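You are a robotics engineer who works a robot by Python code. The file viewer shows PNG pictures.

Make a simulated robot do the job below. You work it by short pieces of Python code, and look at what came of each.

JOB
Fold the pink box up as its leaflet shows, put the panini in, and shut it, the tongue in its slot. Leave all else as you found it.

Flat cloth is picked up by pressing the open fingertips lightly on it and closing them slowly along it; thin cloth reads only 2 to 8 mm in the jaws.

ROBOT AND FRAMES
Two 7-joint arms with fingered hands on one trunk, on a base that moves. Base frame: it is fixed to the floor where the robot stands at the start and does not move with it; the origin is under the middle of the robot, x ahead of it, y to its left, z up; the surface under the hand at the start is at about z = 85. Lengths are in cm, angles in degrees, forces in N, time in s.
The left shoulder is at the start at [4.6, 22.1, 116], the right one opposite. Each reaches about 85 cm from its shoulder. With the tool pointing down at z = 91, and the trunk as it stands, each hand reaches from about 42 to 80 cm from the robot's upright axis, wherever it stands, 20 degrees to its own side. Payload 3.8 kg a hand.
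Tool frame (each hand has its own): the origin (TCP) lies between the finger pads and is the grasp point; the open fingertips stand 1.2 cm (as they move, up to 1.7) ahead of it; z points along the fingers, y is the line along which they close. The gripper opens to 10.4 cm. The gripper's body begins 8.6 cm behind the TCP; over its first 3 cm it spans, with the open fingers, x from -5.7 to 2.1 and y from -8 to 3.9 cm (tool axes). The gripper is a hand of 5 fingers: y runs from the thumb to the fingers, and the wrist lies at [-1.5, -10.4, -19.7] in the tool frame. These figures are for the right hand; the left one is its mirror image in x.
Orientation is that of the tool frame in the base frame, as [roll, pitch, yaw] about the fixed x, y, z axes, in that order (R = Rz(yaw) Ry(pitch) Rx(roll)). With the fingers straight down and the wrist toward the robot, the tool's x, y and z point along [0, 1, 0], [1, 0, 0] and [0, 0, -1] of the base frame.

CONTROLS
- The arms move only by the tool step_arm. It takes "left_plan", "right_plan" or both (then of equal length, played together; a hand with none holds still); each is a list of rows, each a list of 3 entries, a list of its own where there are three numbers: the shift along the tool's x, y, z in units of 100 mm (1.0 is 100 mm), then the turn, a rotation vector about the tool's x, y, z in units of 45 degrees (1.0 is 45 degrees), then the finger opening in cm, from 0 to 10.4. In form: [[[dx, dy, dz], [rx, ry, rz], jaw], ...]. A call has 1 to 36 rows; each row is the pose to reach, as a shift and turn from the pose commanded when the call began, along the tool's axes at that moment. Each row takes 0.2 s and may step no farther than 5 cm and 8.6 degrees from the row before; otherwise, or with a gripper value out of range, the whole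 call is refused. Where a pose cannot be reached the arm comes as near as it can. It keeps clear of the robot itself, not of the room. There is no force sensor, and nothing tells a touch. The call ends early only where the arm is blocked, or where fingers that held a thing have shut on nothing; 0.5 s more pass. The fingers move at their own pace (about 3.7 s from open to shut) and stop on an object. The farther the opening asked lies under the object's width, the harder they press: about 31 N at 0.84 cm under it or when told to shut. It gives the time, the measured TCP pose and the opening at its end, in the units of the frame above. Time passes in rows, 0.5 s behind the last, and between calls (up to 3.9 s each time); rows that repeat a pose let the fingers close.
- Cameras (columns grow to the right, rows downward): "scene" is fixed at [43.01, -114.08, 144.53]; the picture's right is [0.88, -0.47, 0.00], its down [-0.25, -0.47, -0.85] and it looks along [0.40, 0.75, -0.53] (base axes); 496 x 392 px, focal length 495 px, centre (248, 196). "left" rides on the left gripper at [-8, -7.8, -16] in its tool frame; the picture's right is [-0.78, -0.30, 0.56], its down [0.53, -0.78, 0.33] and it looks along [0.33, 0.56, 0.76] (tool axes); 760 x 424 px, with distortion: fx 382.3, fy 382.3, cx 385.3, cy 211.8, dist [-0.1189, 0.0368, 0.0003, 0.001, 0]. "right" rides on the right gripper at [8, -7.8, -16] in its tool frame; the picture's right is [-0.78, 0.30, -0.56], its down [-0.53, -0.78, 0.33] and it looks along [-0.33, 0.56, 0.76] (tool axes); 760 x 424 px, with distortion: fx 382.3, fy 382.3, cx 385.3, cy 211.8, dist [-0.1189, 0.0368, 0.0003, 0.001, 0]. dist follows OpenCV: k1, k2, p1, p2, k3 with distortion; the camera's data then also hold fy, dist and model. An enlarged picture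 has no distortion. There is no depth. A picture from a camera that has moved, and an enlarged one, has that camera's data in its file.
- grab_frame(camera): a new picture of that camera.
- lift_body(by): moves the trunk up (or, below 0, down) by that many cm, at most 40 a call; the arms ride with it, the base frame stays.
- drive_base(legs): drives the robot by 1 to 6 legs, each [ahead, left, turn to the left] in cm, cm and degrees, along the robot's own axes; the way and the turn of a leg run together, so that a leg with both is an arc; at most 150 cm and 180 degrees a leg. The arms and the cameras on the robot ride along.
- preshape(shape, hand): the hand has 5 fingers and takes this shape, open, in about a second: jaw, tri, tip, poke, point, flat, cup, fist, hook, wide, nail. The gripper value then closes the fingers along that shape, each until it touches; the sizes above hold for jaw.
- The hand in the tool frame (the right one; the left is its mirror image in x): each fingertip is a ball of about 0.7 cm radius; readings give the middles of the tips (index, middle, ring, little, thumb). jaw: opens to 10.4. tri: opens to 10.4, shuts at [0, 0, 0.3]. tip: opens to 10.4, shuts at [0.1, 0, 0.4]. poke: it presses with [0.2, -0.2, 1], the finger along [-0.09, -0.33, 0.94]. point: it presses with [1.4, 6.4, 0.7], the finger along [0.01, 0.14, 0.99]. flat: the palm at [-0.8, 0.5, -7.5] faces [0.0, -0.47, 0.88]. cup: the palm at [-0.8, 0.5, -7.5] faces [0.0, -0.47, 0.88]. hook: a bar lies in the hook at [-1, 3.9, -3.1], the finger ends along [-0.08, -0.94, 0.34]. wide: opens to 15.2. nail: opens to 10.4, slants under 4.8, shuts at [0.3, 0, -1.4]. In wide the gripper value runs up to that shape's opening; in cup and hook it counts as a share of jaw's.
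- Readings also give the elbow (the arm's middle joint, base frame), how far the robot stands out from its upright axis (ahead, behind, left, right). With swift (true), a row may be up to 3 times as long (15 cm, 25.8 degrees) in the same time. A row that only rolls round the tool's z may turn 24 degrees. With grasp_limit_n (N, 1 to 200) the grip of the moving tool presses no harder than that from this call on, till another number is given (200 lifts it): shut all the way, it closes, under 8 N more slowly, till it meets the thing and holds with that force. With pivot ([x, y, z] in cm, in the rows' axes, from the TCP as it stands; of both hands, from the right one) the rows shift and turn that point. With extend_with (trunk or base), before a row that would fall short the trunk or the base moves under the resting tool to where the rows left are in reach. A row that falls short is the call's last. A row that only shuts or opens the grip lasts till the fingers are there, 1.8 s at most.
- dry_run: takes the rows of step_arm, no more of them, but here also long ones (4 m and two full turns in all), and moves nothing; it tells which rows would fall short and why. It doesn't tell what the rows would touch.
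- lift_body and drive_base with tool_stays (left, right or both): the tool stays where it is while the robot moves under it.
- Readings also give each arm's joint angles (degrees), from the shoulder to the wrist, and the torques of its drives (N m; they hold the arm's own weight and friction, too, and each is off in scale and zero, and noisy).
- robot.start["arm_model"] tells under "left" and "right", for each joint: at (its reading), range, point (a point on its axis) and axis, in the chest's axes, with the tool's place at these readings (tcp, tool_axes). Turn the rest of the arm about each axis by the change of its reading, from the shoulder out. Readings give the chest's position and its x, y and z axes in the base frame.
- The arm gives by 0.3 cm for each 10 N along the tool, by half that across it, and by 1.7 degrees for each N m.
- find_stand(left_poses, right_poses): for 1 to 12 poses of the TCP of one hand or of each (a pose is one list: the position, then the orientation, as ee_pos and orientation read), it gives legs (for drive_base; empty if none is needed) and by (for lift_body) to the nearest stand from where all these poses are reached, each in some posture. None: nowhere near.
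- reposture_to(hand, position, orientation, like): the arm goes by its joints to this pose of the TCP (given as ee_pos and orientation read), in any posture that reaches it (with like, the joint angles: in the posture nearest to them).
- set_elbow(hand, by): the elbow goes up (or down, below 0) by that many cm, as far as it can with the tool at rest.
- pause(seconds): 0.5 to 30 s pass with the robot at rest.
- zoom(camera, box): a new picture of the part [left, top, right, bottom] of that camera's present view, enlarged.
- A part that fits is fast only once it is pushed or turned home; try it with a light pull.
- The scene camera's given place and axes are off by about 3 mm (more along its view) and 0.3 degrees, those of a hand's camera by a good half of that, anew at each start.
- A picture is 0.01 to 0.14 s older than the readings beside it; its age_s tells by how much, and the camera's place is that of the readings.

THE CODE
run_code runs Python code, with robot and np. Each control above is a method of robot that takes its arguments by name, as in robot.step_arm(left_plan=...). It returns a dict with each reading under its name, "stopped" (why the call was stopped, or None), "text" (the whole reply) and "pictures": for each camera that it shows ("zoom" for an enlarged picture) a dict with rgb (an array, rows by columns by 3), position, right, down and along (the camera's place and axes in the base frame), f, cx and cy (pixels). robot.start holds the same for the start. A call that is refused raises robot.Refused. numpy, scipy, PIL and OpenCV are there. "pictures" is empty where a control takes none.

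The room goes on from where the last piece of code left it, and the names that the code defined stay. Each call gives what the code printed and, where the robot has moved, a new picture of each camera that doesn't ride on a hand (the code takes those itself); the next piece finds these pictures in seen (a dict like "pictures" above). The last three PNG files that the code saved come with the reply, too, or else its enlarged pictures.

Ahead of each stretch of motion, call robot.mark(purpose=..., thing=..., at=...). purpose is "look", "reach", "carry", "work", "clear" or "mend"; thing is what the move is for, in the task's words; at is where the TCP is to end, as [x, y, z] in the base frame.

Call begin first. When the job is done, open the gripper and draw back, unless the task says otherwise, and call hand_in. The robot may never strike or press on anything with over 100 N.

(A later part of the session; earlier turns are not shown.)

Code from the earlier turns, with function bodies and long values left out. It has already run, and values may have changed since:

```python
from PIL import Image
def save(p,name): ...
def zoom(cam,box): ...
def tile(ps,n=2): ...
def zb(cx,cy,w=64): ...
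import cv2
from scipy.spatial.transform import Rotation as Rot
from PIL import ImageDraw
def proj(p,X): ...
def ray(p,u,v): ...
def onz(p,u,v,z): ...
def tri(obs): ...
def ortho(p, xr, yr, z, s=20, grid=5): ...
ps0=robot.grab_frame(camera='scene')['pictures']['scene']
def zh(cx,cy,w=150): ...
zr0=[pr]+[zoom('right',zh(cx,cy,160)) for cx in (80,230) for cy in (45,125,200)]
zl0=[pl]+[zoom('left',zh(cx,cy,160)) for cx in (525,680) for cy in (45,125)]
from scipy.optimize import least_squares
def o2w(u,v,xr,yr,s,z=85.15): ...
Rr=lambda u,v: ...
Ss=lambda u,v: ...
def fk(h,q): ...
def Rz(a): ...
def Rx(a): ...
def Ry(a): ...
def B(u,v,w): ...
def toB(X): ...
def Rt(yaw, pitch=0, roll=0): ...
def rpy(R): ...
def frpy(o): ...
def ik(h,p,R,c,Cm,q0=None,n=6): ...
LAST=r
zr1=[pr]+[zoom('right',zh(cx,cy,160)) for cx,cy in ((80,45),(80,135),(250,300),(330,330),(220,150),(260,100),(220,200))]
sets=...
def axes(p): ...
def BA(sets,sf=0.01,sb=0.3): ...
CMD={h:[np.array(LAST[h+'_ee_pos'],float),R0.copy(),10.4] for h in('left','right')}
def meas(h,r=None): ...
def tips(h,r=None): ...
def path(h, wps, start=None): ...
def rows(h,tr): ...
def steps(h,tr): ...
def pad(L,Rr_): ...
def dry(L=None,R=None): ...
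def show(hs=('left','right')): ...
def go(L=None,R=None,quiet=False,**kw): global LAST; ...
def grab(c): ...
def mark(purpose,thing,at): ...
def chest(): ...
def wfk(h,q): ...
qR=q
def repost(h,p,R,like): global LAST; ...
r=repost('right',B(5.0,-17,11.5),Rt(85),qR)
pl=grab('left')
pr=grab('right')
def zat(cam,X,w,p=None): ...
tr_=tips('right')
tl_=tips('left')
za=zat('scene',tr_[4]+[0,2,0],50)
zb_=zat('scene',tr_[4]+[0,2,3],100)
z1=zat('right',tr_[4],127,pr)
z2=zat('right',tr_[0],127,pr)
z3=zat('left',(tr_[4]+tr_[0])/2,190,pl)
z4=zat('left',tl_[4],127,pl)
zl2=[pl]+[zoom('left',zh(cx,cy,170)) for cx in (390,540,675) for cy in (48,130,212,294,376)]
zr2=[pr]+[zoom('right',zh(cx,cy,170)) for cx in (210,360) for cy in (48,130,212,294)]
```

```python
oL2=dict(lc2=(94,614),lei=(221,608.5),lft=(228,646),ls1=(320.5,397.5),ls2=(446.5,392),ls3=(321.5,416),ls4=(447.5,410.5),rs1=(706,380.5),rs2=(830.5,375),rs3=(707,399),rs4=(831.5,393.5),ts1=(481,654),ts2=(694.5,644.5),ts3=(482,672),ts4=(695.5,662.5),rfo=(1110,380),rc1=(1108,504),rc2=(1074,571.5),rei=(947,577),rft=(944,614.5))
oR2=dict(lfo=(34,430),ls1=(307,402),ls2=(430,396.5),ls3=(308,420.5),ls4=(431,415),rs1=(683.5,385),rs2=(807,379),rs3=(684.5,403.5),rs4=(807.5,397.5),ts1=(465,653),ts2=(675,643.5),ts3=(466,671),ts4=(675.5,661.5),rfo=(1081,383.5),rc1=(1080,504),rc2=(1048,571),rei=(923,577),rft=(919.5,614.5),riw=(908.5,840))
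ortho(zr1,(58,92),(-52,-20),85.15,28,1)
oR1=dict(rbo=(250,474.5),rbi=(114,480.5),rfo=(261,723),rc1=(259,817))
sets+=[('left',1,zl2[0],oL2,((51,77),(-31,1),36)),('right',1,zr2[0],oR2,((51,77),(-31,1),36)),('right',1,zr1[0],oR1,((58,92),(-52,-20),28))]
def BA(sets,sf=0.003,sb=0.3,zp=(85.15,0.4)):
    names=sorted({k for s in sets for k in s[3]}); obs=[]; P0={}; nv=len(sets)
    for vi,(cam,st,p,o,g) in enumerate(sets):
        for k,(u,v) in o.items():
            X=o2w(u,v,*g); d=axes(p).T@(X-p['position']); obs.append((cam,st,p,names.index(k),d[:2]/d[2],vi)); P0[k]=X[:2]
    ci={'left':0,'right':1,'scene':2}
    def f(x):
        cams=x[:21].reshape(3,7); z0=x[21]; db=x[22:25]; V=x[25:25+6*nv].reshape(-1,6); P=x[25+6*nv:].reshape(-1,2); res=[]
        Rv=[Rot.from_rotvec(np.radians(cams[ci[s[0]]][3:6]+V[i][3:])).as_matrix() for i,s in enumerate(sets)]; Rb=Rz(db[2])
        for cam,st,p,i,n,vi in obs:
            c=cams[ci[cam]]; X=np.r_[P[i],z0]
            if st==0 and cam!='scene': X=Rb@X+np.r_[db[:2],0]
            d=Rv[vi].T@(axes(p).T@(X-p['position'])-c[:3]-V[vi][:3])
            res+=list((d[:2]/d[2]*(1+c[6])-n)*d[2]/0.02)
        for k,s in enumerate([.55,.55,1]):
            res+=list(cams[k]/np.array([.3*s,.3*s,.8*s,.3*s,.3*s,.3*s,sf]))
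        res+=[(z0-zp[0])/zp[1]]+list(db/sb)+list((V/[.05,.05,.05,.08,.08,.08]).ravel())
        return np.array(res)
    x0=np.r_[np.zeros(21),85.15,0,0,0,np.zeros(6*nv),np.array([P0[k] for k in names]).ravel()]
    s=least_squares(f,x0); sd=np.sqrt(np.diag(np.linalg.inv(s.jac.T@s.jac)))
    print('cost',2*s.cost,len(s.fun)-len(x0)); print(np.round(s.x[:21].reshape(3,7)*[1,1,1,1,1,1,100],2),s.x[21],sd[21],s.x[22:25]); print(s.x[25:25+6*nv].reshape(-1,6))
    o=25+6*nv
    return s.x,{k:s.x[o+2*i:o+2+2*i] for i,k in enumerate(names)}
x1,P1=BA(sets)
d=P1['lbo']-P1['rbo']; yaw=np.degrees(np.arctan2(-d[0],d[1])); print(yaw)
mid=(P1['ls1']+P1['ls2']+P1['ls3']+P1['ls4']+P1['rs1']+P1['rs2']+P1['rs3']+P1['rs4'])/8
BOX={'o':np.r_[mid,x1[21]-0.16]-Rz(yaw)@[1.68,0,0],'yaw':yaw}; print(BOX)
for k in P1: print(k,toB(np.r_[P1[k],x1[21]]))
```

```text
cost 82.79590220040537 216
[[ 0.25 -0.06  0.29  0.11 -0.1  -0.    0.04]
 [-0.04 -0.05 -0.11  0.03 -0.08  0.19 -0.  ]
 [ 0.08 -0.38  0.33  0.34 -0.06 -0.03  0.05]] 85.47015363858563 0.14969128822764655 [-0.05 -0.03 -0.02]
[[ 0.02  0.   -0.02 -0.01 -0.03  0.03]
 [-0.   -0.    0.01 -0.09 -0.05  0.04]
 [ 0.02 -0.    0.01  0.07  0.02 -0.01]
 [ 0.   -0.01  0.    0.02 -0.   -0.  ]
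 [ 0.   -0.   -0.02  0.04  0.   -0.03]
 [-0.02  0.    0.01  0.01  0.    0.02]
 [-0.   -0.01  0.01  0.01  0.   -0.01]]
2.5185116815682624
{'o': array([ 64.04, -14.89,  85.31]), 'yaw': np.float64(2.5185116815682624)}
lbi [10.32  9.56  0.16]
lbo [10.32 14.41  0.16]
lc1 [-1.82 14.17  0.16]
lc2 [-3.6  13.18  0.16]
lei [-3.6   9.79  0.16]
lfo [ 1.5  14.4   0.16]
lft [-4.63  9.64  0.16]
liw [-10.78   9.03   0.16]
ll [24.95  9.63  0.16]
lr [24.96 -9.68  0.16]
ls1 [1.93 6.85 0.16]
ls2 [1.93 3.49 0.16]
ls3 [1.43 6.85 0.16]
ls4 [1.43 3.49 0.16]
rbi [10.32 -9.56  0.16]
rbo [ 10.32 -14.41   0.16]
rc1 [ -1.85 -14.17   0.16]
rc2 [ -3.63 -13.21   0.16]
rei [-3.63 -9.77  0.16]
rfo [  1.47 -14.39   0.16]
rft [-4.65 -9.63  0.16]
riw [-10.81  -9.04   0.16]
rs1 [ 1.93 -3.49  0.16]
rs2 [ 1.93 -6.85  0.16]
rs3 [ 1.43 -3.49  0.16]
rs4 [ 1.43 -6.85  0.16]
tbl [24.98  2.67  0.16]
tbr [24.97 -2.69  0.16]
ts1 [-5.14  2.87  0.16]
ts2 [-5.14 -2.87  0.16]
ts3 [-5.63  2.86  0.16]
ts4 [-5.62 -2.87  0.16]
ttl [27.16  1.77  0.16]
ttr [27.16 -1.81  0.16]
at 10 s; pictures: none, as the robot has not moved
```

```python
CAL={c:x1[:21].reshape(3,7)[i] for i,c in enumerate(['left','right','scene'])}
def fix(p,cam):
    if p.get('fixed'): return p
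    c=CAL[cam]; A=axes(p); q=dict(p); q['position']=np.asarray(p['position'])+A@c[:3]
    A2=A@Rot.from_rotvec(np.radians(c[3:6])).as_matrix(); q['right'],q['down'],q['along']=A2.T; q['fixed']=True; q['cam']=cam
    return q
def grab(c): return fix(robot.grab_frame(camera=c)['pictures'][c],c)
def zoom(cam,box): return fix(robot.zoom(camera=cam,box=[float(b) for b in box])['pictures']['zoom'],cam)
za=fix(za,'scene');z1=fix(z1,'right');z2=fix(z2,'right');z3=fix(z3,'left');z4=fix(z4,'left')
def toT(h,X): p,R=meas(h); return (np.asarray(X)-p)@R
for n,o in dict(thumb=[(z1,425,190),(z3,338,128)],index=[(z2,414,630-422),(za,168,150)],thnail=[(z3,374,158),(z1,335,135)],inail=[(za,178,183),(z2,350,682-422)],
   dip=[(z3,418,318),(z2,432,10)]).items():
    X,e=tri(o); print(n,toT('right',X),e)
print(proj(za,tr_[[0,4]]),proj(z1,tr_[4]),proj(z2,tr_[0]),proj(z3,tr_[[0,4]]),proj(z4,tl_[4]))
def planeview(ps,o,a,b,ar,br,s=40,grid=1,marks=()):
    # picture right = a, up = b
    A,Bb=np.meshgrid(np.arange(ar[0],ar[1],1/s)+.5/s,np.arange(br[1],br[0],-1/s)-.5/s)
    P=o+A[...,None]*a+Bb[...,None]*b; out=np.zeros(A.shape+(3,),np.uint8)
    for q in (ps if isinstance(ps,list) else [ps]):
        uv=proj(q,P).astype(np.float32); rgb=np.asarray(q['rgb']).astype(np.uint8)
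        im=cv2.remap(rgb,uv[...,0]-0.5,uv[...,1]-0.5,cv2.INTER_CUBIC)
        m=(uv[...,0]>2)&(uv[...,1]>2)&(uv[...,0]<rgb.shape[1]-2)&(uv[...,1]<rgb.shape[0]-2)&((P-q['position'])@q['along']>0); out[m]=im[m]
    I=Image.fromarray(out); D=ImageDraw.Draw(I,'RGBA')
    if grid:
        for x in np.arange(np.ceil(ar[0]/grid)*grid,ar[1],grid): u=(x-ar[0])*s; D.line([u,0,u,I.height],fill=(0,255,255,60)); D.text((u+2,2),'%g'%x,fill=(255,255,0))
        for y in np.arange(np.ceil(br[0]/grid)*grid,br[1],grid): v=(br[1]-y)*s; D.line([0,v,I.width,v],fill=(0,255,255,60)); D.text((2,v),'%g'%y,fill=(255,255,0))
    return I
p,R=meas('right'); pr=grab('right')
zz=[pr]+[zat('right',p+R@np.array([0,y,z]),170,pr) for y,z in((-5,-5),(0,-5),(6,-6),(-4,-2),(4,-2))]
planeview(zz,p,R[:,1],-R[:,2],(-9,10),(-1,10),50).save('a.png')
```

```text
thumb [ 0.14 -2.85 -1.82] [0.012948068402584481, 0.012948068402587713]
index [ 0.16  3.01 -1.71] [0.060141376309115153, 0.06014137630909645]
thnail [ 0.43 -2.49 -0.94] [0.1367393027614416, 0.13673930276143342]
inail [ 0.18  2.66 -1.02] [0.005950438286914468, 0.005950438286921303]
dip [ 0.79  4.59 -2.21] [0.017771405603140417, 0.017771405603146502]
[[171.84 161.33]
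 [280.73 288.89]] [394.03 209.92] [387.16 216.21] [[408.86 316.17]
 [348.27 135.09]] [350.5  232.49]
at 10 s; pictures: a.png
```

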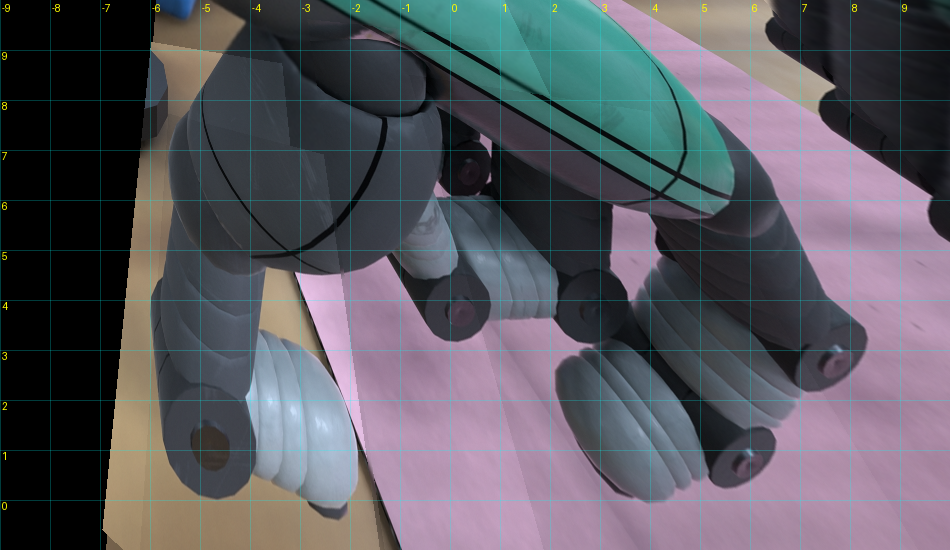

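```python
TN=np.array([0.1,-2.52,-0.95]); IN=np.array([0.1,2.62,-0.98])
def mir(h,pt): return np.array(pt,float)*([-1,1,1] if h=='left' else [1,1,1])
def at(X,R,pt): return np.asarray(X)-R@np.asarray(pt)
Rr1=Rt(90,4)
L=path('left',[(4,B(5.5,3.5,-0.5),None,None),(3,B(5.5,3.5,-1.1),None,None)])
R=path('right',[(4,at(B(5.0,-15.1,0.5),Rr1,TN),Rr1,None),(3,at(B(5.0,-15.0,-0.15),Rr1,TN),None,None)])
mark('reach','pink box, right side wall',R[-1][0])
go(L,R)
def look3(X,ws=60,wh=160,name='a.png'):
    global ZS,ZL,ZR
    ZS=zat('scene',X,ws);ZL=zat('left',X,wh);ZR=zat('right',X,wh)
    tile([ZL,ZR,ZS],2).save(name)
look3(B(5,-14.4,0.3),42,127)
```

```text
t 11.9
left box [ 5.42  3.54 -0.71] err [-0.08  0.04  0.39] rot [-0.2   0.   -0.08] w 4.41
   idx [-0.2   2.89 -1.37] th [-0.05 -3.03 -1.54] | box idx [5.22 0.66 0.67] th [5.37 6.58 0.82]
   q [ 54.6  11.6 -31.7  67.7  63.9 -86.7 -59.5] tq [12.59 -0.09  2.95  3.89  0.24 -0.1   0.06] elb [40.23, 11.39, 98.05]
right box [  5.   -12.32  -0.76] err [-0.1   0.1   0.16] rot [-0.   -0.01  0.12] w 4.38
   idx [ 0.13  3.06 -1.34] th [ 0.15 -2.99 -1.48] | box idx [ 4.88 -9.36  0.79] th [  4.85 -15.41   0.51]
   q [ 56.5  22.2 -33.3  64.1  78.4 -88.3 -71.9] tq [13.95  0.72  3.33  4.03  0.44  0.27 -0.1 ] elb [40.02, -46.84, 99.82]
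at 12 s; pictures: scene, a.png
```

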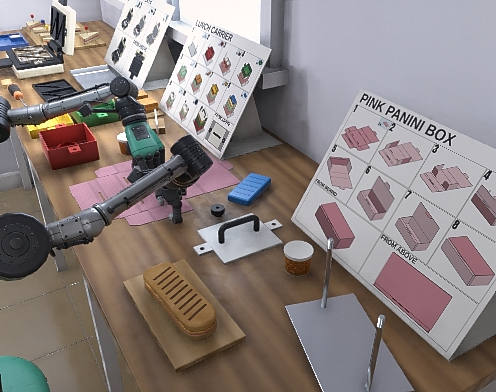

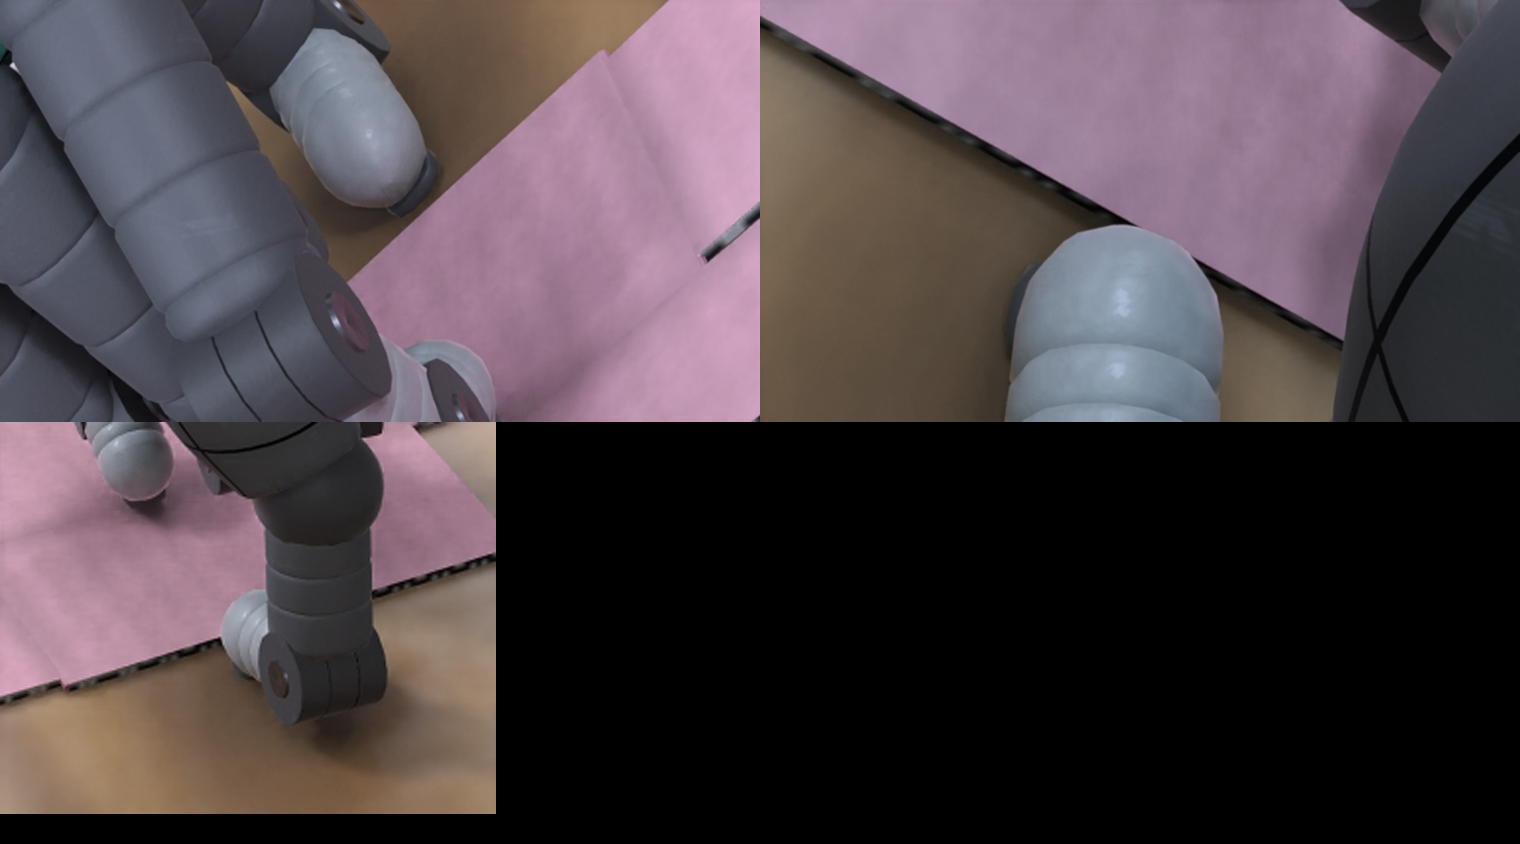

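```python
def arcR(phi,r,s=-1,u=5.0): return B(u,s*(9.6+r*np.cos(np.radians(phi))),0.0+r*np.sin(np.radians(phi)))
wps=[(4,at(B(5,-14.28,-0.15),Rr1,TN),None,None)]
for phi,pt in((6,4),(14,2),(22,-2),(30,-6)):
    Rk=Rt(90,pt); wps.append((2,at(arcR(phi,4.68),Rk,TN),Rk,None))
R=path('right',wps)
mark('work','pink box, right side wall',R[-1][0])
go(R=R)
look3(B(5,-13,1.5),70,200)
```

```text
t 14.8
left box [ 5.39  3.53 -0.67] err [-0.11  0.03  0.43] rot [-0.5  -0.2   0.12] w 4.37
   idx [-0.2   2.89 -1.37] th [-0.05 -3.03 -1.54] | box idx [5.19 0.66 0.73] th [5.35 6.58 0.84]
   q [ 54.5  11.6 -31.6  67.8  64.1 -86.7 -59.6] tq [12.23  0.62  2.82  4.02  0.08  0.1   0.01] elb [40.37, 11.61, 98.13]
right box [  5.03 -11.26   1.11] err [-0.07 -0.02 -0.02] rot [-0.2  -0.3   0.05] w 4.46
   idx [ 0.13  3.06 -1.34] th [ 0.15 -2.99 -1.48] | box idx [ 4.89 -8.08  2.13] th [  4.87 -14.09   2.88]
   q [ 60.8  20.6 -38.4  67.4  71.8 -91.2 -64.1] tq [15.44  1.    4.68  4.81  0.55  0.31  0.  ] elb [41.21, -45.41, 100.96]
at 15 s; pictures: scene, a.png
```

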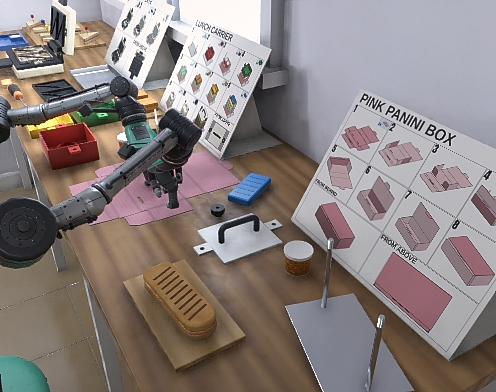

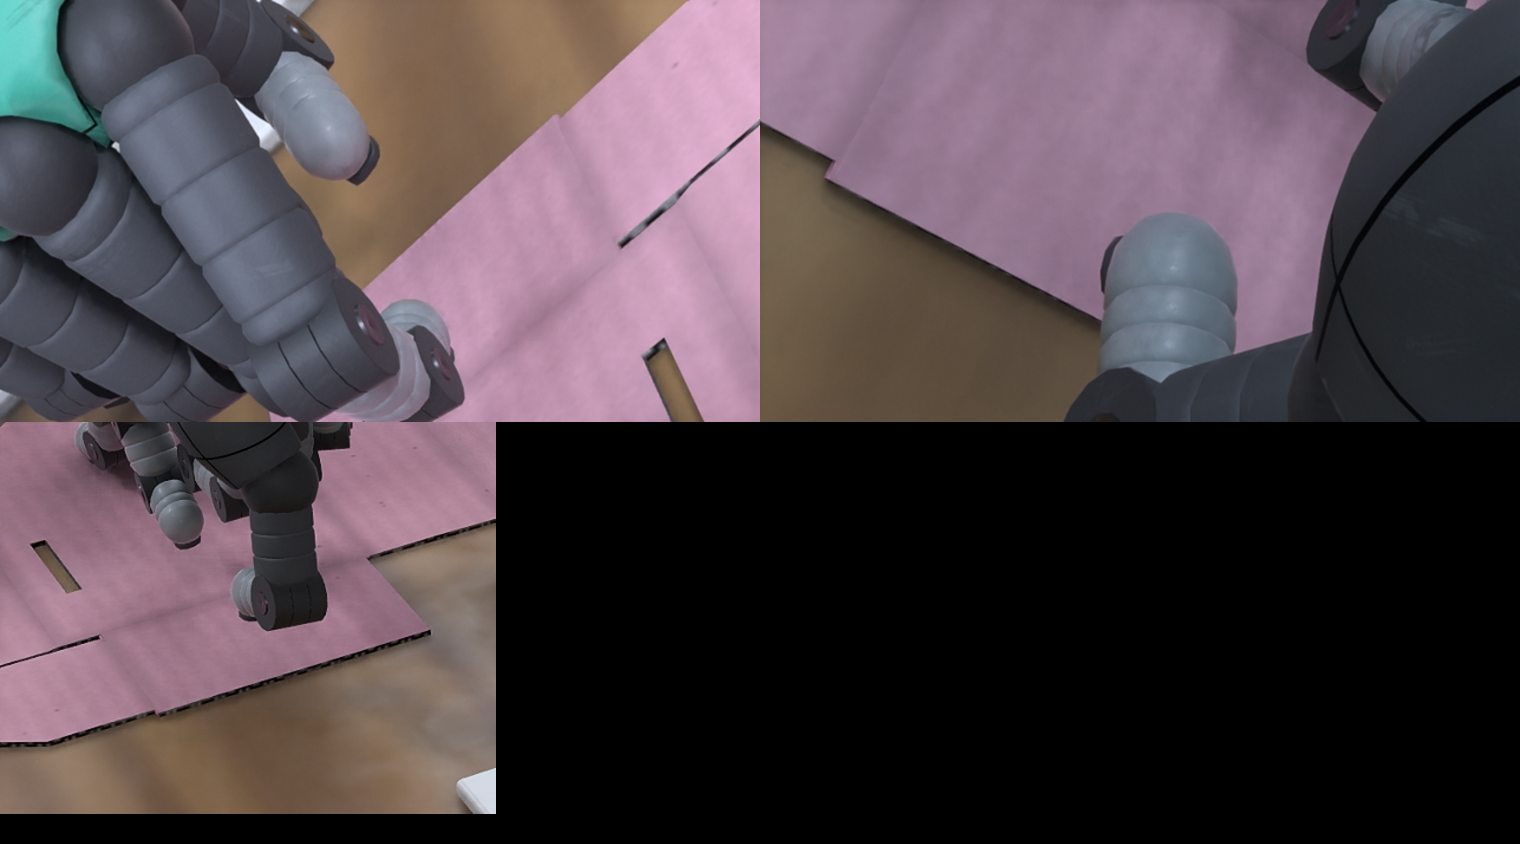

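```python
ANG=dict(sr=0,sl=0,er=0,el=0,f=0,t=0,i=0,b=0,l=0,g=0)
def Hn(p,a,deg):
    T=np.eye(4); Rm=Rot.from_rotvec(np.array(a,float)*np.radians(deg)).as_matrix(); T[:3,:3]=Rm; T[:3,3]=np.array(p)-Rm@np.array(p); return T
GEO=dict(f=0.0,t=-4.64,i=-6.3,b=10.42,l=15.3,g=24.96,s=9.56,e=1.45)
def frames(A=None):
    A={**ANG,**(A or {})}; h=0.08; G=GEO; T={'base':np.eye(4)}
    T['sr']=Hn([0,-G['s'],h],[-1,0,0],A['sr']); T['sl']=Hn([0,G['s'],h],[1,0,0],A['sl'])
    T['er']=T['sr']@Hn([G['e'],0,h],[0,1,0],A['er']); T['el']=T['sl']@Hn([G['e'],0,h],[0,1,0],A['el'])
    T['f']=Hn([G['f'],0,h],[0,1,0],A['f']); T['t']=T['f']@Hn([G['t'],0,h],[0,1,0],A['t']); T['i']=T['t']@Hn([G['i'],0,h],[0,1,0],A['i'])
    T['b']=Hn([G['b'],0,h],[0,-1,0],A['b']); T['l']=T['b']@Hn([G['l'],0,h],[0,-1,0],A['l']); T['g']=T['l']@Hn([G['g'],0,h],[0,-1,0],A['g'])
    return T
def polys():
    G=GEO; rect=lambda a,b,c,d:[(a,c),(b,c),(b,d),(a,d)]
    P=[('base',rect(0,G['b'],-9.56,9.56)),('base',rect(1.43,1.93,3.49,6.85)),('base',rect(1.43,1.93,-3.49,-6.85))]
    for n,s in(('r',-1),('l',1)):
        P+=[('s'+n,rect(1.48,10.32,s*9.56,s*14.4)),('e'+n,[(1.45,s*9.78),(1.45,s*14.17),(-1.83,s*14.17),(-3.61,s*13.2),(-3.61,s*9.78)])]
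    P+=[('f',rect(0,-4.64,-9.64,9.64)),('t',rect(-4.64,G['i'],-9.33,9.33)),('t',rect(-5.14,-5.63,-2.87,2.87)),
        ('i',[(G['i'],9.33),(-10.8,9.03),(-10.8,6.7),(-10.98,6.55),(-10.98,3.8),(-10.8,3.62),(-10.8,-3.62),(-10.98,-3.8),(-10.98,-6.55),(-10.8,-6.7),(-10.8,-9.03),(G['i'],-9.33)]),
        ('b',rect(G['b'],G['l'],-9.56,9.56)),('l',rect(G['l'],24.96,-9.65,9.65)),('g',[(24.96,2.68),(26.05,2.68),(27.16,1.79),(27.16,-1.79),(26.05,-2.68),(24.96,-2.68)])]
    return P
def PT(n,u,v,w=0.08,A=None): return B(*(frames(A)[n]@[u,v,w,1])[:3])
def overlay(p,A=None,w=0.16,only=None,pts=()):
    I=Image.fromarray(np.asarray(p['rgb']).astype(np.uint8)); D=ImageDraw.Draw(I,'RGBA'); T=frames(A)
    for n,pl_ in polys():
        if only and n not in only: continue
        X=np.array([B(*(T[n]@[u,v,w,1])[:3]) for u,v in pl_+pl_[:1]])
        X=np.concatenate([np.linspace(a,b,12) for a,b in zip(X,X[1:])]); 
        ok=(X-p['position'])@p['along']>2; uv=proj(p,X)-0.5
        for k in range(len(X)-1):
            if ok[k] and ok[k+1] and np.abs(uv[k:k+2]).max()<3000 and (p.get('dist') is None or np.abs(uv[k:k+2]-[380,212]).max()<420): D.line([tuple(uv[k]),tuple(uv[k+1])],fill=(0,255,0,150))
    for X in pts:
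        u,v=proj(p,X); D.ellipse([u-3,v-3,u+3,v+3],outline=(255,255,0))
    return np.asarray(I)
pl=grab('left');pr=grab('right')
tile([overlay(q) for q in (ZL,ZR,ZS,zat('left',B(1.7,5,0),150))],2).save('a.png')
```

```text
at 15 s; pictures: a.png
```

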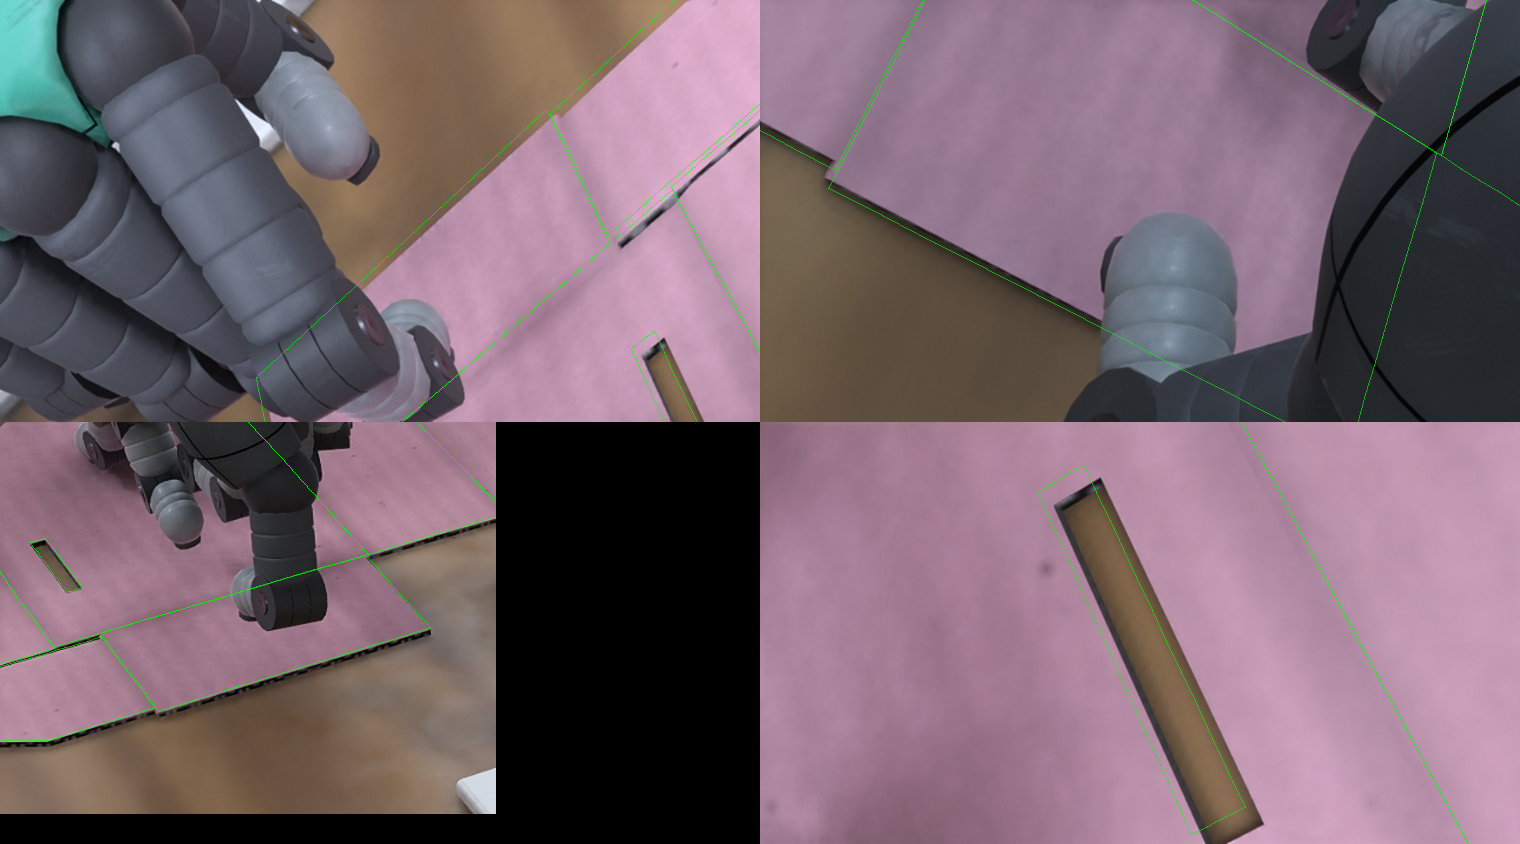

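```python
R=path('right',[(4,at(B(5.0,-15.0,0.6),Rr1,TN),Rr1,None),(3,at(B(5.0,-14.9,-0.15),Rr1,TN),None,None),(5,at(B(5.0,-13.9,-0.15),Rr1,TN),None,None)])
mark('mend','pink box, right side wall',R[-1][0])
go(R=R)
look3(B(5,-14.4,0.3),42,127)
tile([ZL,ZR,overlay(ZS),zat('left',B(4.8,-14.2,0.2),50)],2).save('a.png')
```

```text
t 17.6
left box [ 5.4   3.51 -0.68] err [-0.1   0.01  0.42] rot [-0.3  -0.    0.02] w 4.34
   idx [-0.2   2.89 -1.37] th [-0.05 -3.03 -1.54] | box idx [5.2  0.63 0.7 ] th [5.35 6.55 0.84]
   q [ 54.5  11.6 -31.5  67.6  64.1 -86.7 -59.7] tq [12.22 -0.87  2.43  3.94  0.28  0.12 -0.02] elb [40.37, 11.61, 98.13]
right box [  5.09 -11.62  -0.79] err [-0.01 -0.3   0.13] rot [ 0.4  -0.01  0.12] w 4.49
   idx [ 0.13  3.06 -1.34] th [ 0.29 -3.11 -1.54] | box idx [ 4.97 -8.65  0.74] th [  4.8  -14.82   0.55]
   q [ 56.7  21.1 -33.4  63.9  77.6 -88.3 -71.2] tq [13.51 -3.48  3.1   5.83  1.88  0.74  0.  ] elb [39.97, -46.25, 99.83]
at 18 s; pictures: scene, a.png
```

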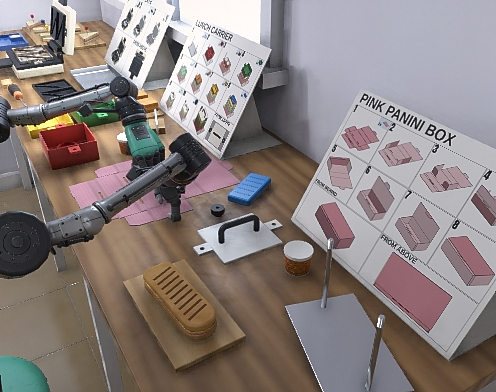

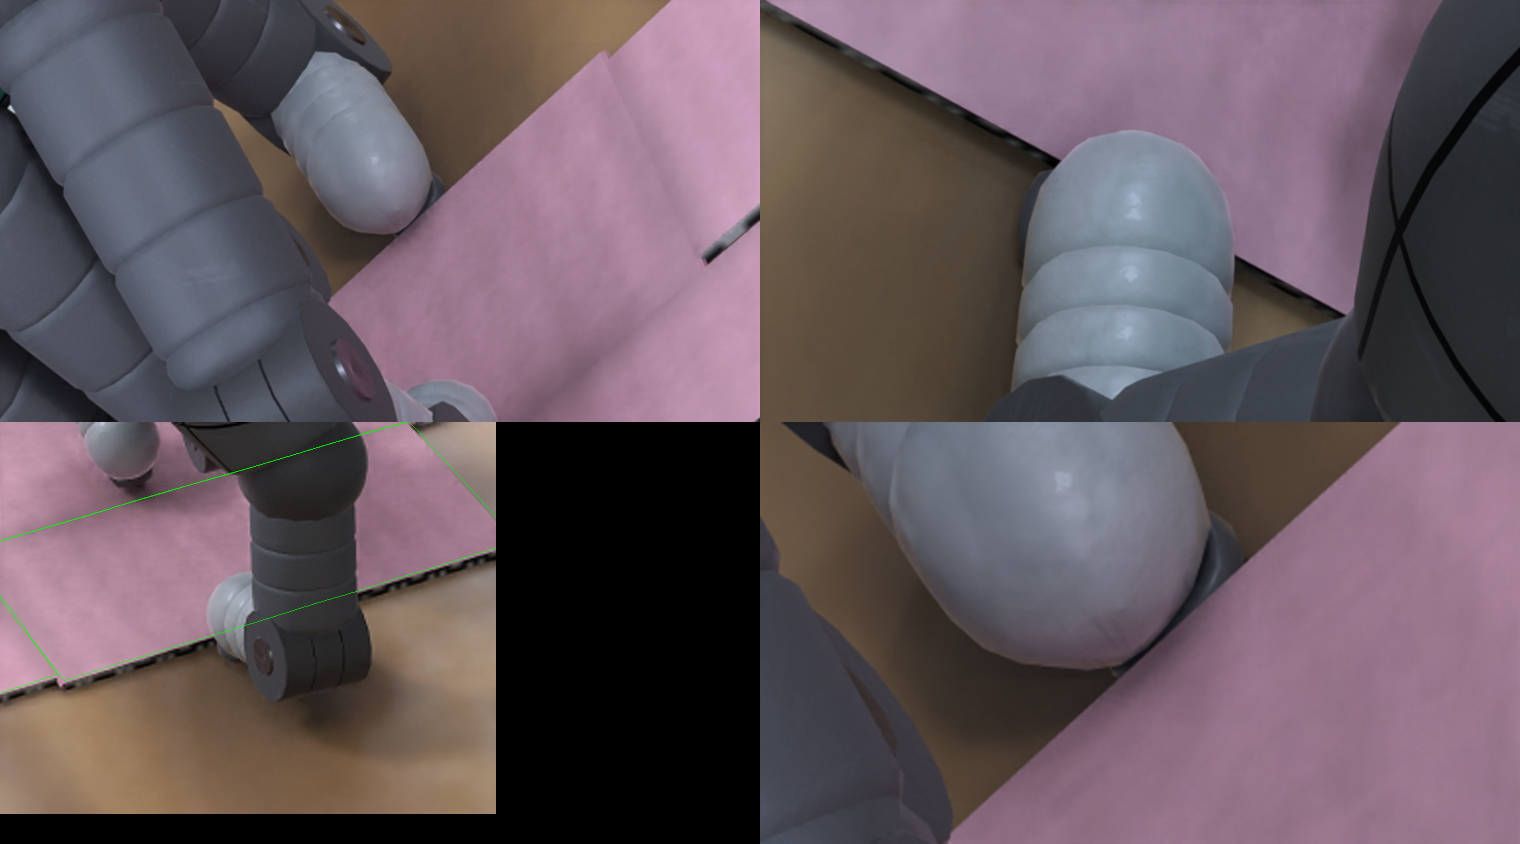

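```python
wps=[]
for phi,pt in((5,4),(12,2)):
    Rk=Rt(90,pt); wps.append((2,at(arcR(phi,4.3),Rk,TN),Rk,None))
R=path('right',wps)
mark('work','pink box, right side wall',R[-1][0])
go(R=R)
look3(B(5,-14.2,0.8),50,150)
tile([ZL,ZR,overlay(ZS),zat('left',B(4.8,-14.2,1.0),50)],2).save('a.png')
```

```text
t 19.0
left box [ 5.42  3.56 -0.69] err [-0.08  0.06  0.41] rot [-0.2   0.1   0.02] w 4.38
   idx [-0.2   2.89 -1.37] th [-0.05 -3.03 -1.54] | box idx [5.22 0.68 0.69] th [5.37 6.6  0.84]
   q [ 54.6  11.6 -31.6  67.6  64.  -86.8 -59.7] tq [12.33 -1.12  2.29  3.68  0.42  0.15  0.03] elb [40.55, 11.01, 98.14]
right box [  4.89 -11.66   0.03] err [-0.21 -0.4  -0.  ] rot [-0.1   0.18  0.43] w 4.44
   idx [ 0.13  3.06 -1.34] th [ 0.12 -3.   -1.53] | box idx [ 4.79 -8.65  1.48] th [  4.75 -14.71   1.45]
   q [ 57.4  21.3 -34.   65.4  76.6 -89.1 -69. ] tq [15.9  -2.68  4.31  6.7   1.83  0.99  0.05] elb [40.02, -46.19, 100.0]
at 19 s; pictures: scene, a.png
```

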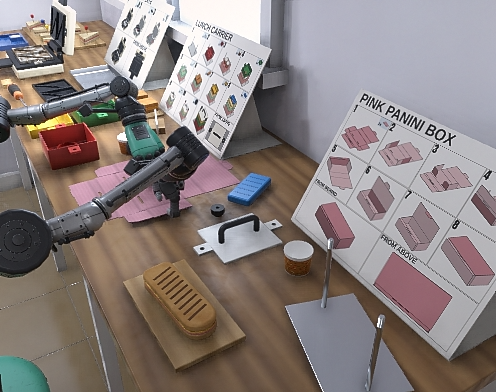

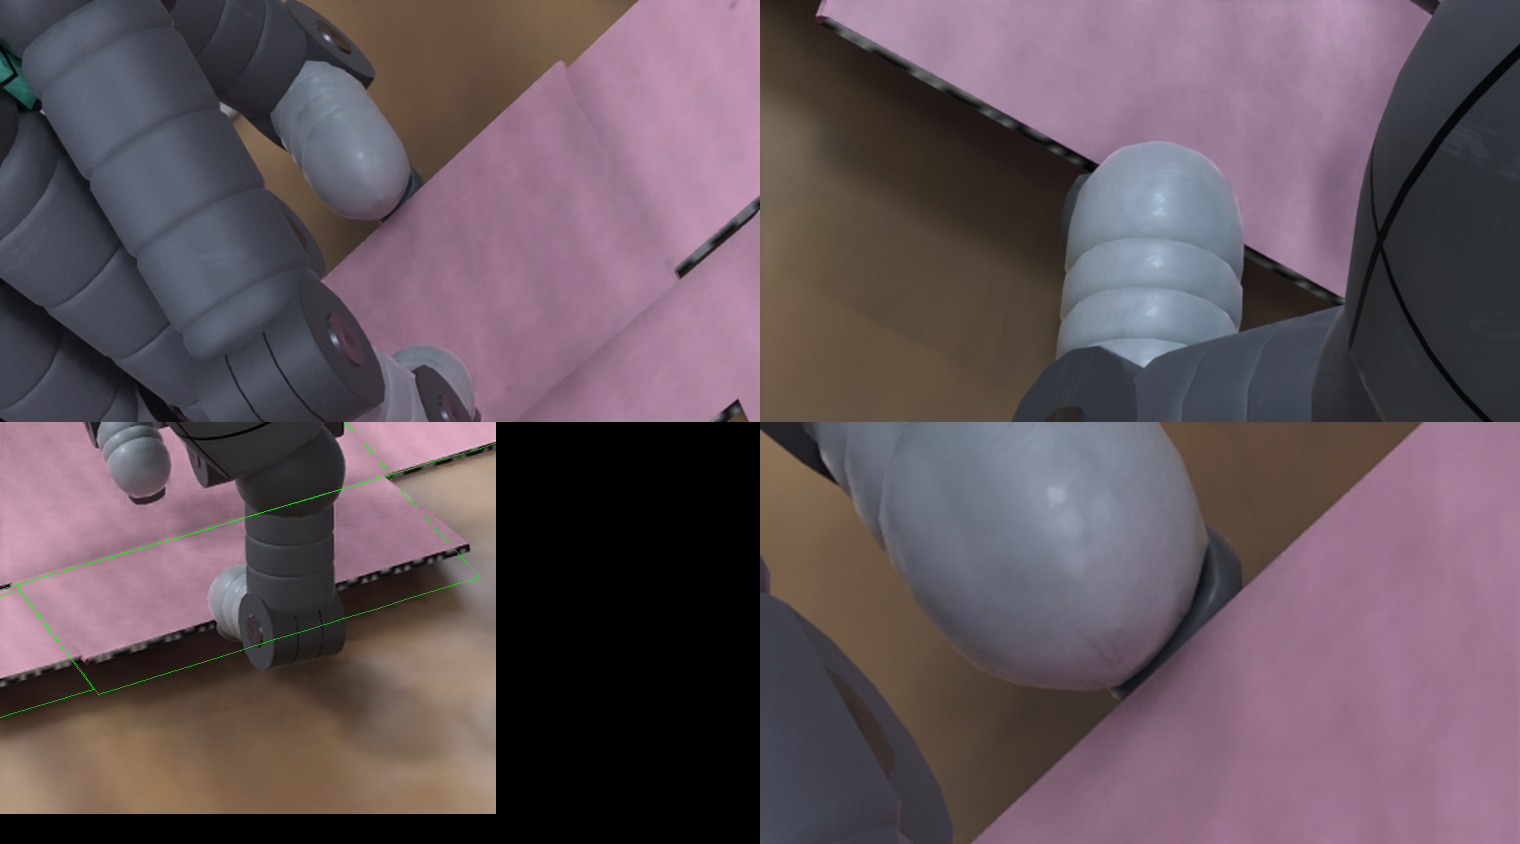

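```python
wps=[]
for phi,pt in((18,0),(26,-3),(34,-5),(42,-6),(50,-6),(58,-5),(66,-3)):
    Rk=Rt(90,pt); wps.append((2,at(arcR(phi,4.4)+[0,0,0.05],Rk,TN),Rk,None))
R=path('right',wps)
d=dry(R=R)
if 'short' not in d['text']:
    mark('work','pink box, right side wall',R[-1][0])
    go(R=R)
    look3(B(4,-11.5,3),80,260)
    tile([overlay(q,dict(sr=64)) for q in(ZL,ZR,ZS)],2).save('a.png')
```

```text
right 14 rows, max step [0.4 1.5]
every row is in reach
right fingertips at the last pose, as now bent (base frame): [[69.3, -20.5, 89.5], [70.4, -23.7, 93.0], [72.0, -23.9, 93.8], [73.1, -23.9, 94.5], [69.6, -26.5, 90.0]]
t 22.3
left box [ 5.41  3.56 -0.69] err [-0.09  0.06  0.41] rot [-0.3   0.1   0.02] w 4.39
   idx [-0.2   2.89 -1.37] th [-0.05 -3.03 -1.54] | box idx [5.21 0.68 0.69] th [5.36 6.6  0.83]
   q [ 54.5  11.6 -31.5  67.7  64.1 -86.7 -59.7] tq [12.67 -1.14  2.57  3.51  0.15  0.11 -0.04] elb [40.17, 11.43, 98.05]
right box [ 5.08 -9.04  3.08] err [-0.02 -0.12  0.09] rot [ 0.2  -0.21 -0.17] w 4.44
   idx [ 0.13  3.06 -1.34] th [ 0.12 -3.   -1.53] | box idx [ 4.93 -5.91  4.25] th [  4.96 -11.95   4.77]
   q [ 61.5  18.7 -37.1  68.   72.8 -91.7 -62.2] tq [14.07 -0.88  4.02  5.22  0.93  0.43  0.01] elb [41.47, -44.71, 101.38]
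at 22 s; pictures: scene, a.png
```

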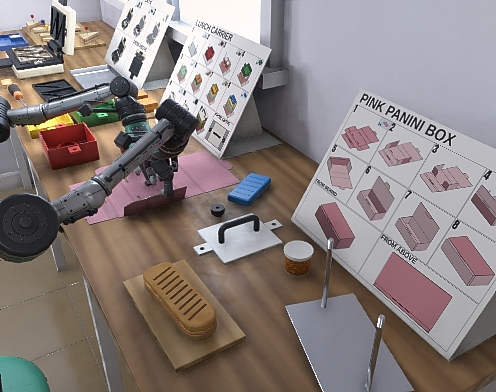

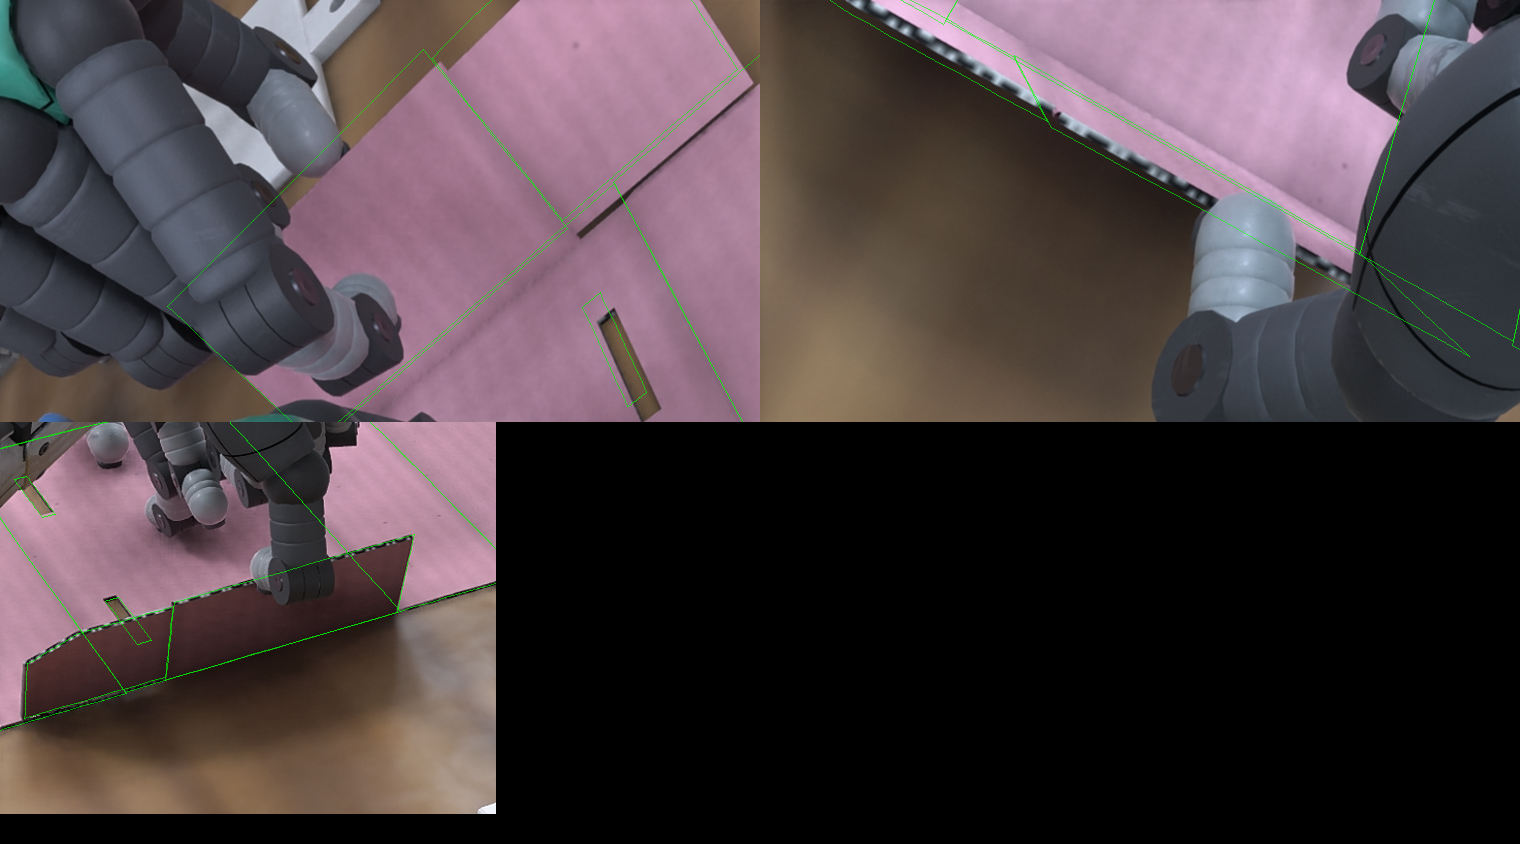

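```python
X=PT('sr',4.8,-14.4,A=dict(sr=64))
tile([zat('left',X,60),zat('right',X,70),zat('scene',X,24),grab('left')],2).save('a.png')
```

```text
at 22 s; pictures: a.png
```

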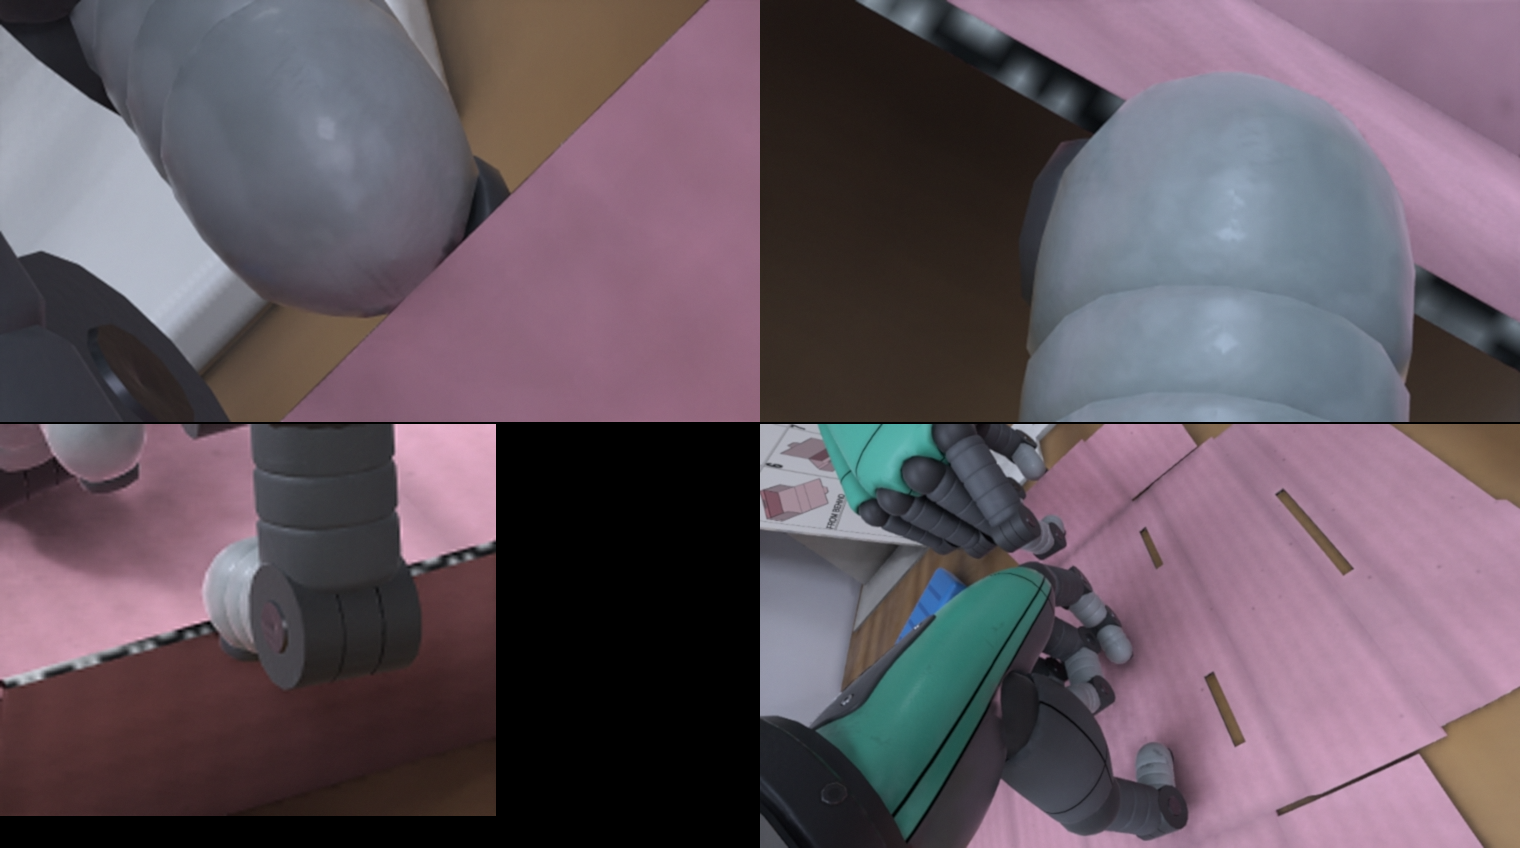

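```python
pl0=fix(zl0[0],'left'); psf=fix(ps0,'scene'); pr0=fix(zr0[0],'right'); pr1=fix(zr1[0],'right')
X,e=tri([(pl0,403,76),(psf,127.5,135.5)]); print('jar top',toB(X),e)
print('jar rim',toB(onz(pl0,380,92,X[2])),toB(onz(pl0,425,62,X[2])))
for n,a,b in [('red far right top',(435,120),(96,139)),('red near right top',(521,238),(45,149))]:
    X,e=tri([(pl0,*a),(psf,*b)]); print(n,toB(X),e)
print('tab',toB(onz(pl0,493,133,X[2])),toB(onz(pl0,514,157,X[2])))
X,e=tri([(pr0,336,90),(psf,217,207)]); print('knob',toB(X),e)
X,e=tri([(pr0,322,65),(psf,228,196)]); print('blue near left',toB(X),e)
X,e=tri([(pr0,398,130),(psf,238,220)]); print('handle',toB(X),e)
```

```text
jar top [ 7.42 19.26  4.72] [0.09595977763185863, 0.09595977763184932]
jar rim [ 7.7  21.99  4.72] [ 6.75 16.8   4.72]
red far right top [-0.74 19.    5.75] [0.14446641968369348, 0.1444664196836966]
red near right top [-13.26  18.51   6.25] [0.33210520173290764, 0.33210520173289493]
tab [-5.89 16.03  6.25] [-8.55 15.9   6.25]
knob [ 13.85 -18.42   1.62] [0.14002635215982284, 0.14002635215983222]
blue near left [ 17.96 -15.17   0.77] [0.6840108801554472, 0.6840108801554386]
handle [ 13.29 -27.95   3.58] [0.6816374408527882, 0.6816374408527992]
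at 22 s; pictures: none, as the robot has not moved
```

```python
TB=np.array([0.14,-2.87,-1.78]); IB=np.array([0.16,3.0,-1.71])
def dirv(a,s): return np.array([0,s*np.cos(np.radians(a)),np.sin(np.radians(a))])
def edgepose(phi,pt,s=-1,r=4.6,u=4.96,a0=62):
    h='right' if s<0 else 'left'; Rk=Rt(-90*s,pt)
    X=np.array([u,s*9.56,0.08])+r*dirv(phi,s)+0.68*dirv(a0-pt,s)
    return at(B(*X),Rk,mir(h,TB)),Rk
print(toB(edgepose(66,-3)[0]),toB(CMD['right'][0]))
Rl1=Rt(-90,2); TNl=mir('left',TN)
L=path('left',[(1,None,None,None),(2,B(5.2,4.3,0.3),None,None),(5,at(B(2.4,15.0,0.9),Rl1,TNl),Rl1,None),(3,at(B(2.4,14.9,-0.1),Rl1,TNl),None,None)])
L[1]=(B(5.5,3.5,-0.4),L[1][1],L[1][2])
R=path('right',[(2,*edgepose(73,-3),None),(6,*edgepose(90,-9),None),(3,*edgepose(100,-13),None),(5,*edgepose(120,-20),None),(1,None,None,None),(3,*edgepose(105,-14,r=5.3),None),(3,*edgepose(100,-5,r=6.6),None)])
d=dry(L,R)
if 'short' not in d['text']:
    mark('work','pink box, right side wall',R[-1][0])
    go(L,R)
    ZL=zat('left',B(3,-9.5,2.5),260);ZR=zat('right',B(1,-9.5,3),400);ZS=zat('scene',B(3,-9.5,2.5),80)
    tile([overlay(q,dict(sr=90)) for q in(ZL,ZR,ZS,zat('left',B(2.4,14.5,0),300))],2).save('a.png')
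```

```text
[ 5.1  -8.95  2.97] [ 5.1  -8.92  2.99]
left 23 rows, max step [2.1 0.4]
right 23 rows, max step [0.7 3. ]
every row is in reach
left fingertips at the last pose, as now bent (base frame): [[65.9, -5.3, 85.8], [66.7, -1.8, 89.0], [68.3, -1.4, 89.8], [69.4, -1.2, 90.5], [65.6, 0.6, 85.7]]
right fingertips at the last pose, as now bent (base frame): [[69.2, -17.5, 91.6], [70.3, -20.6, 95.2], [71.9, -20.8, 96.0], [73.0, -20.7, 96.7], [69.4, -23.5, 92.2]]
t 27.4
left box [ 2.39 12.46 -0.71] err [-0.11  0.11  0.25] rot [ 0.4   0.01 -0.18] w 4.4
   idx [-0.2   2.89 -1.37] th [-0.05 -3.03 -1.54] | box idx [2.2  9.6  0.74] th [ 2.33 15.53  0.74]
   q [ 45.1  23.7 -24.5  81.4  70.2 -91.2 -61.8] tq [11.21  1.77  3.15  4.11  0.46  0.11  0.09] elb [36.12, 17.5, 96.3]
right box [ 5.03 -5.89  5.16] err [-0.07  0.09 -0.02] rot [ 0.   -0.02 -0.18] w 4.46
   idx [ 0.13  3.06 -1.34] th [ 0.12 -3.   -1.53] | box idx [ 4.89 -2.72  6.23] th [ 4.92 -8.74  6.95]
   q [ 64.4  15.  -38.6  67.8  70.4 -93.1 -57.8] tq [16.82 -0.64  4.93  5.35  0.71  0.24  0.04] elb [42.87, -42.83, 102.35]
at 27 s; pictures: scene, a.png
```

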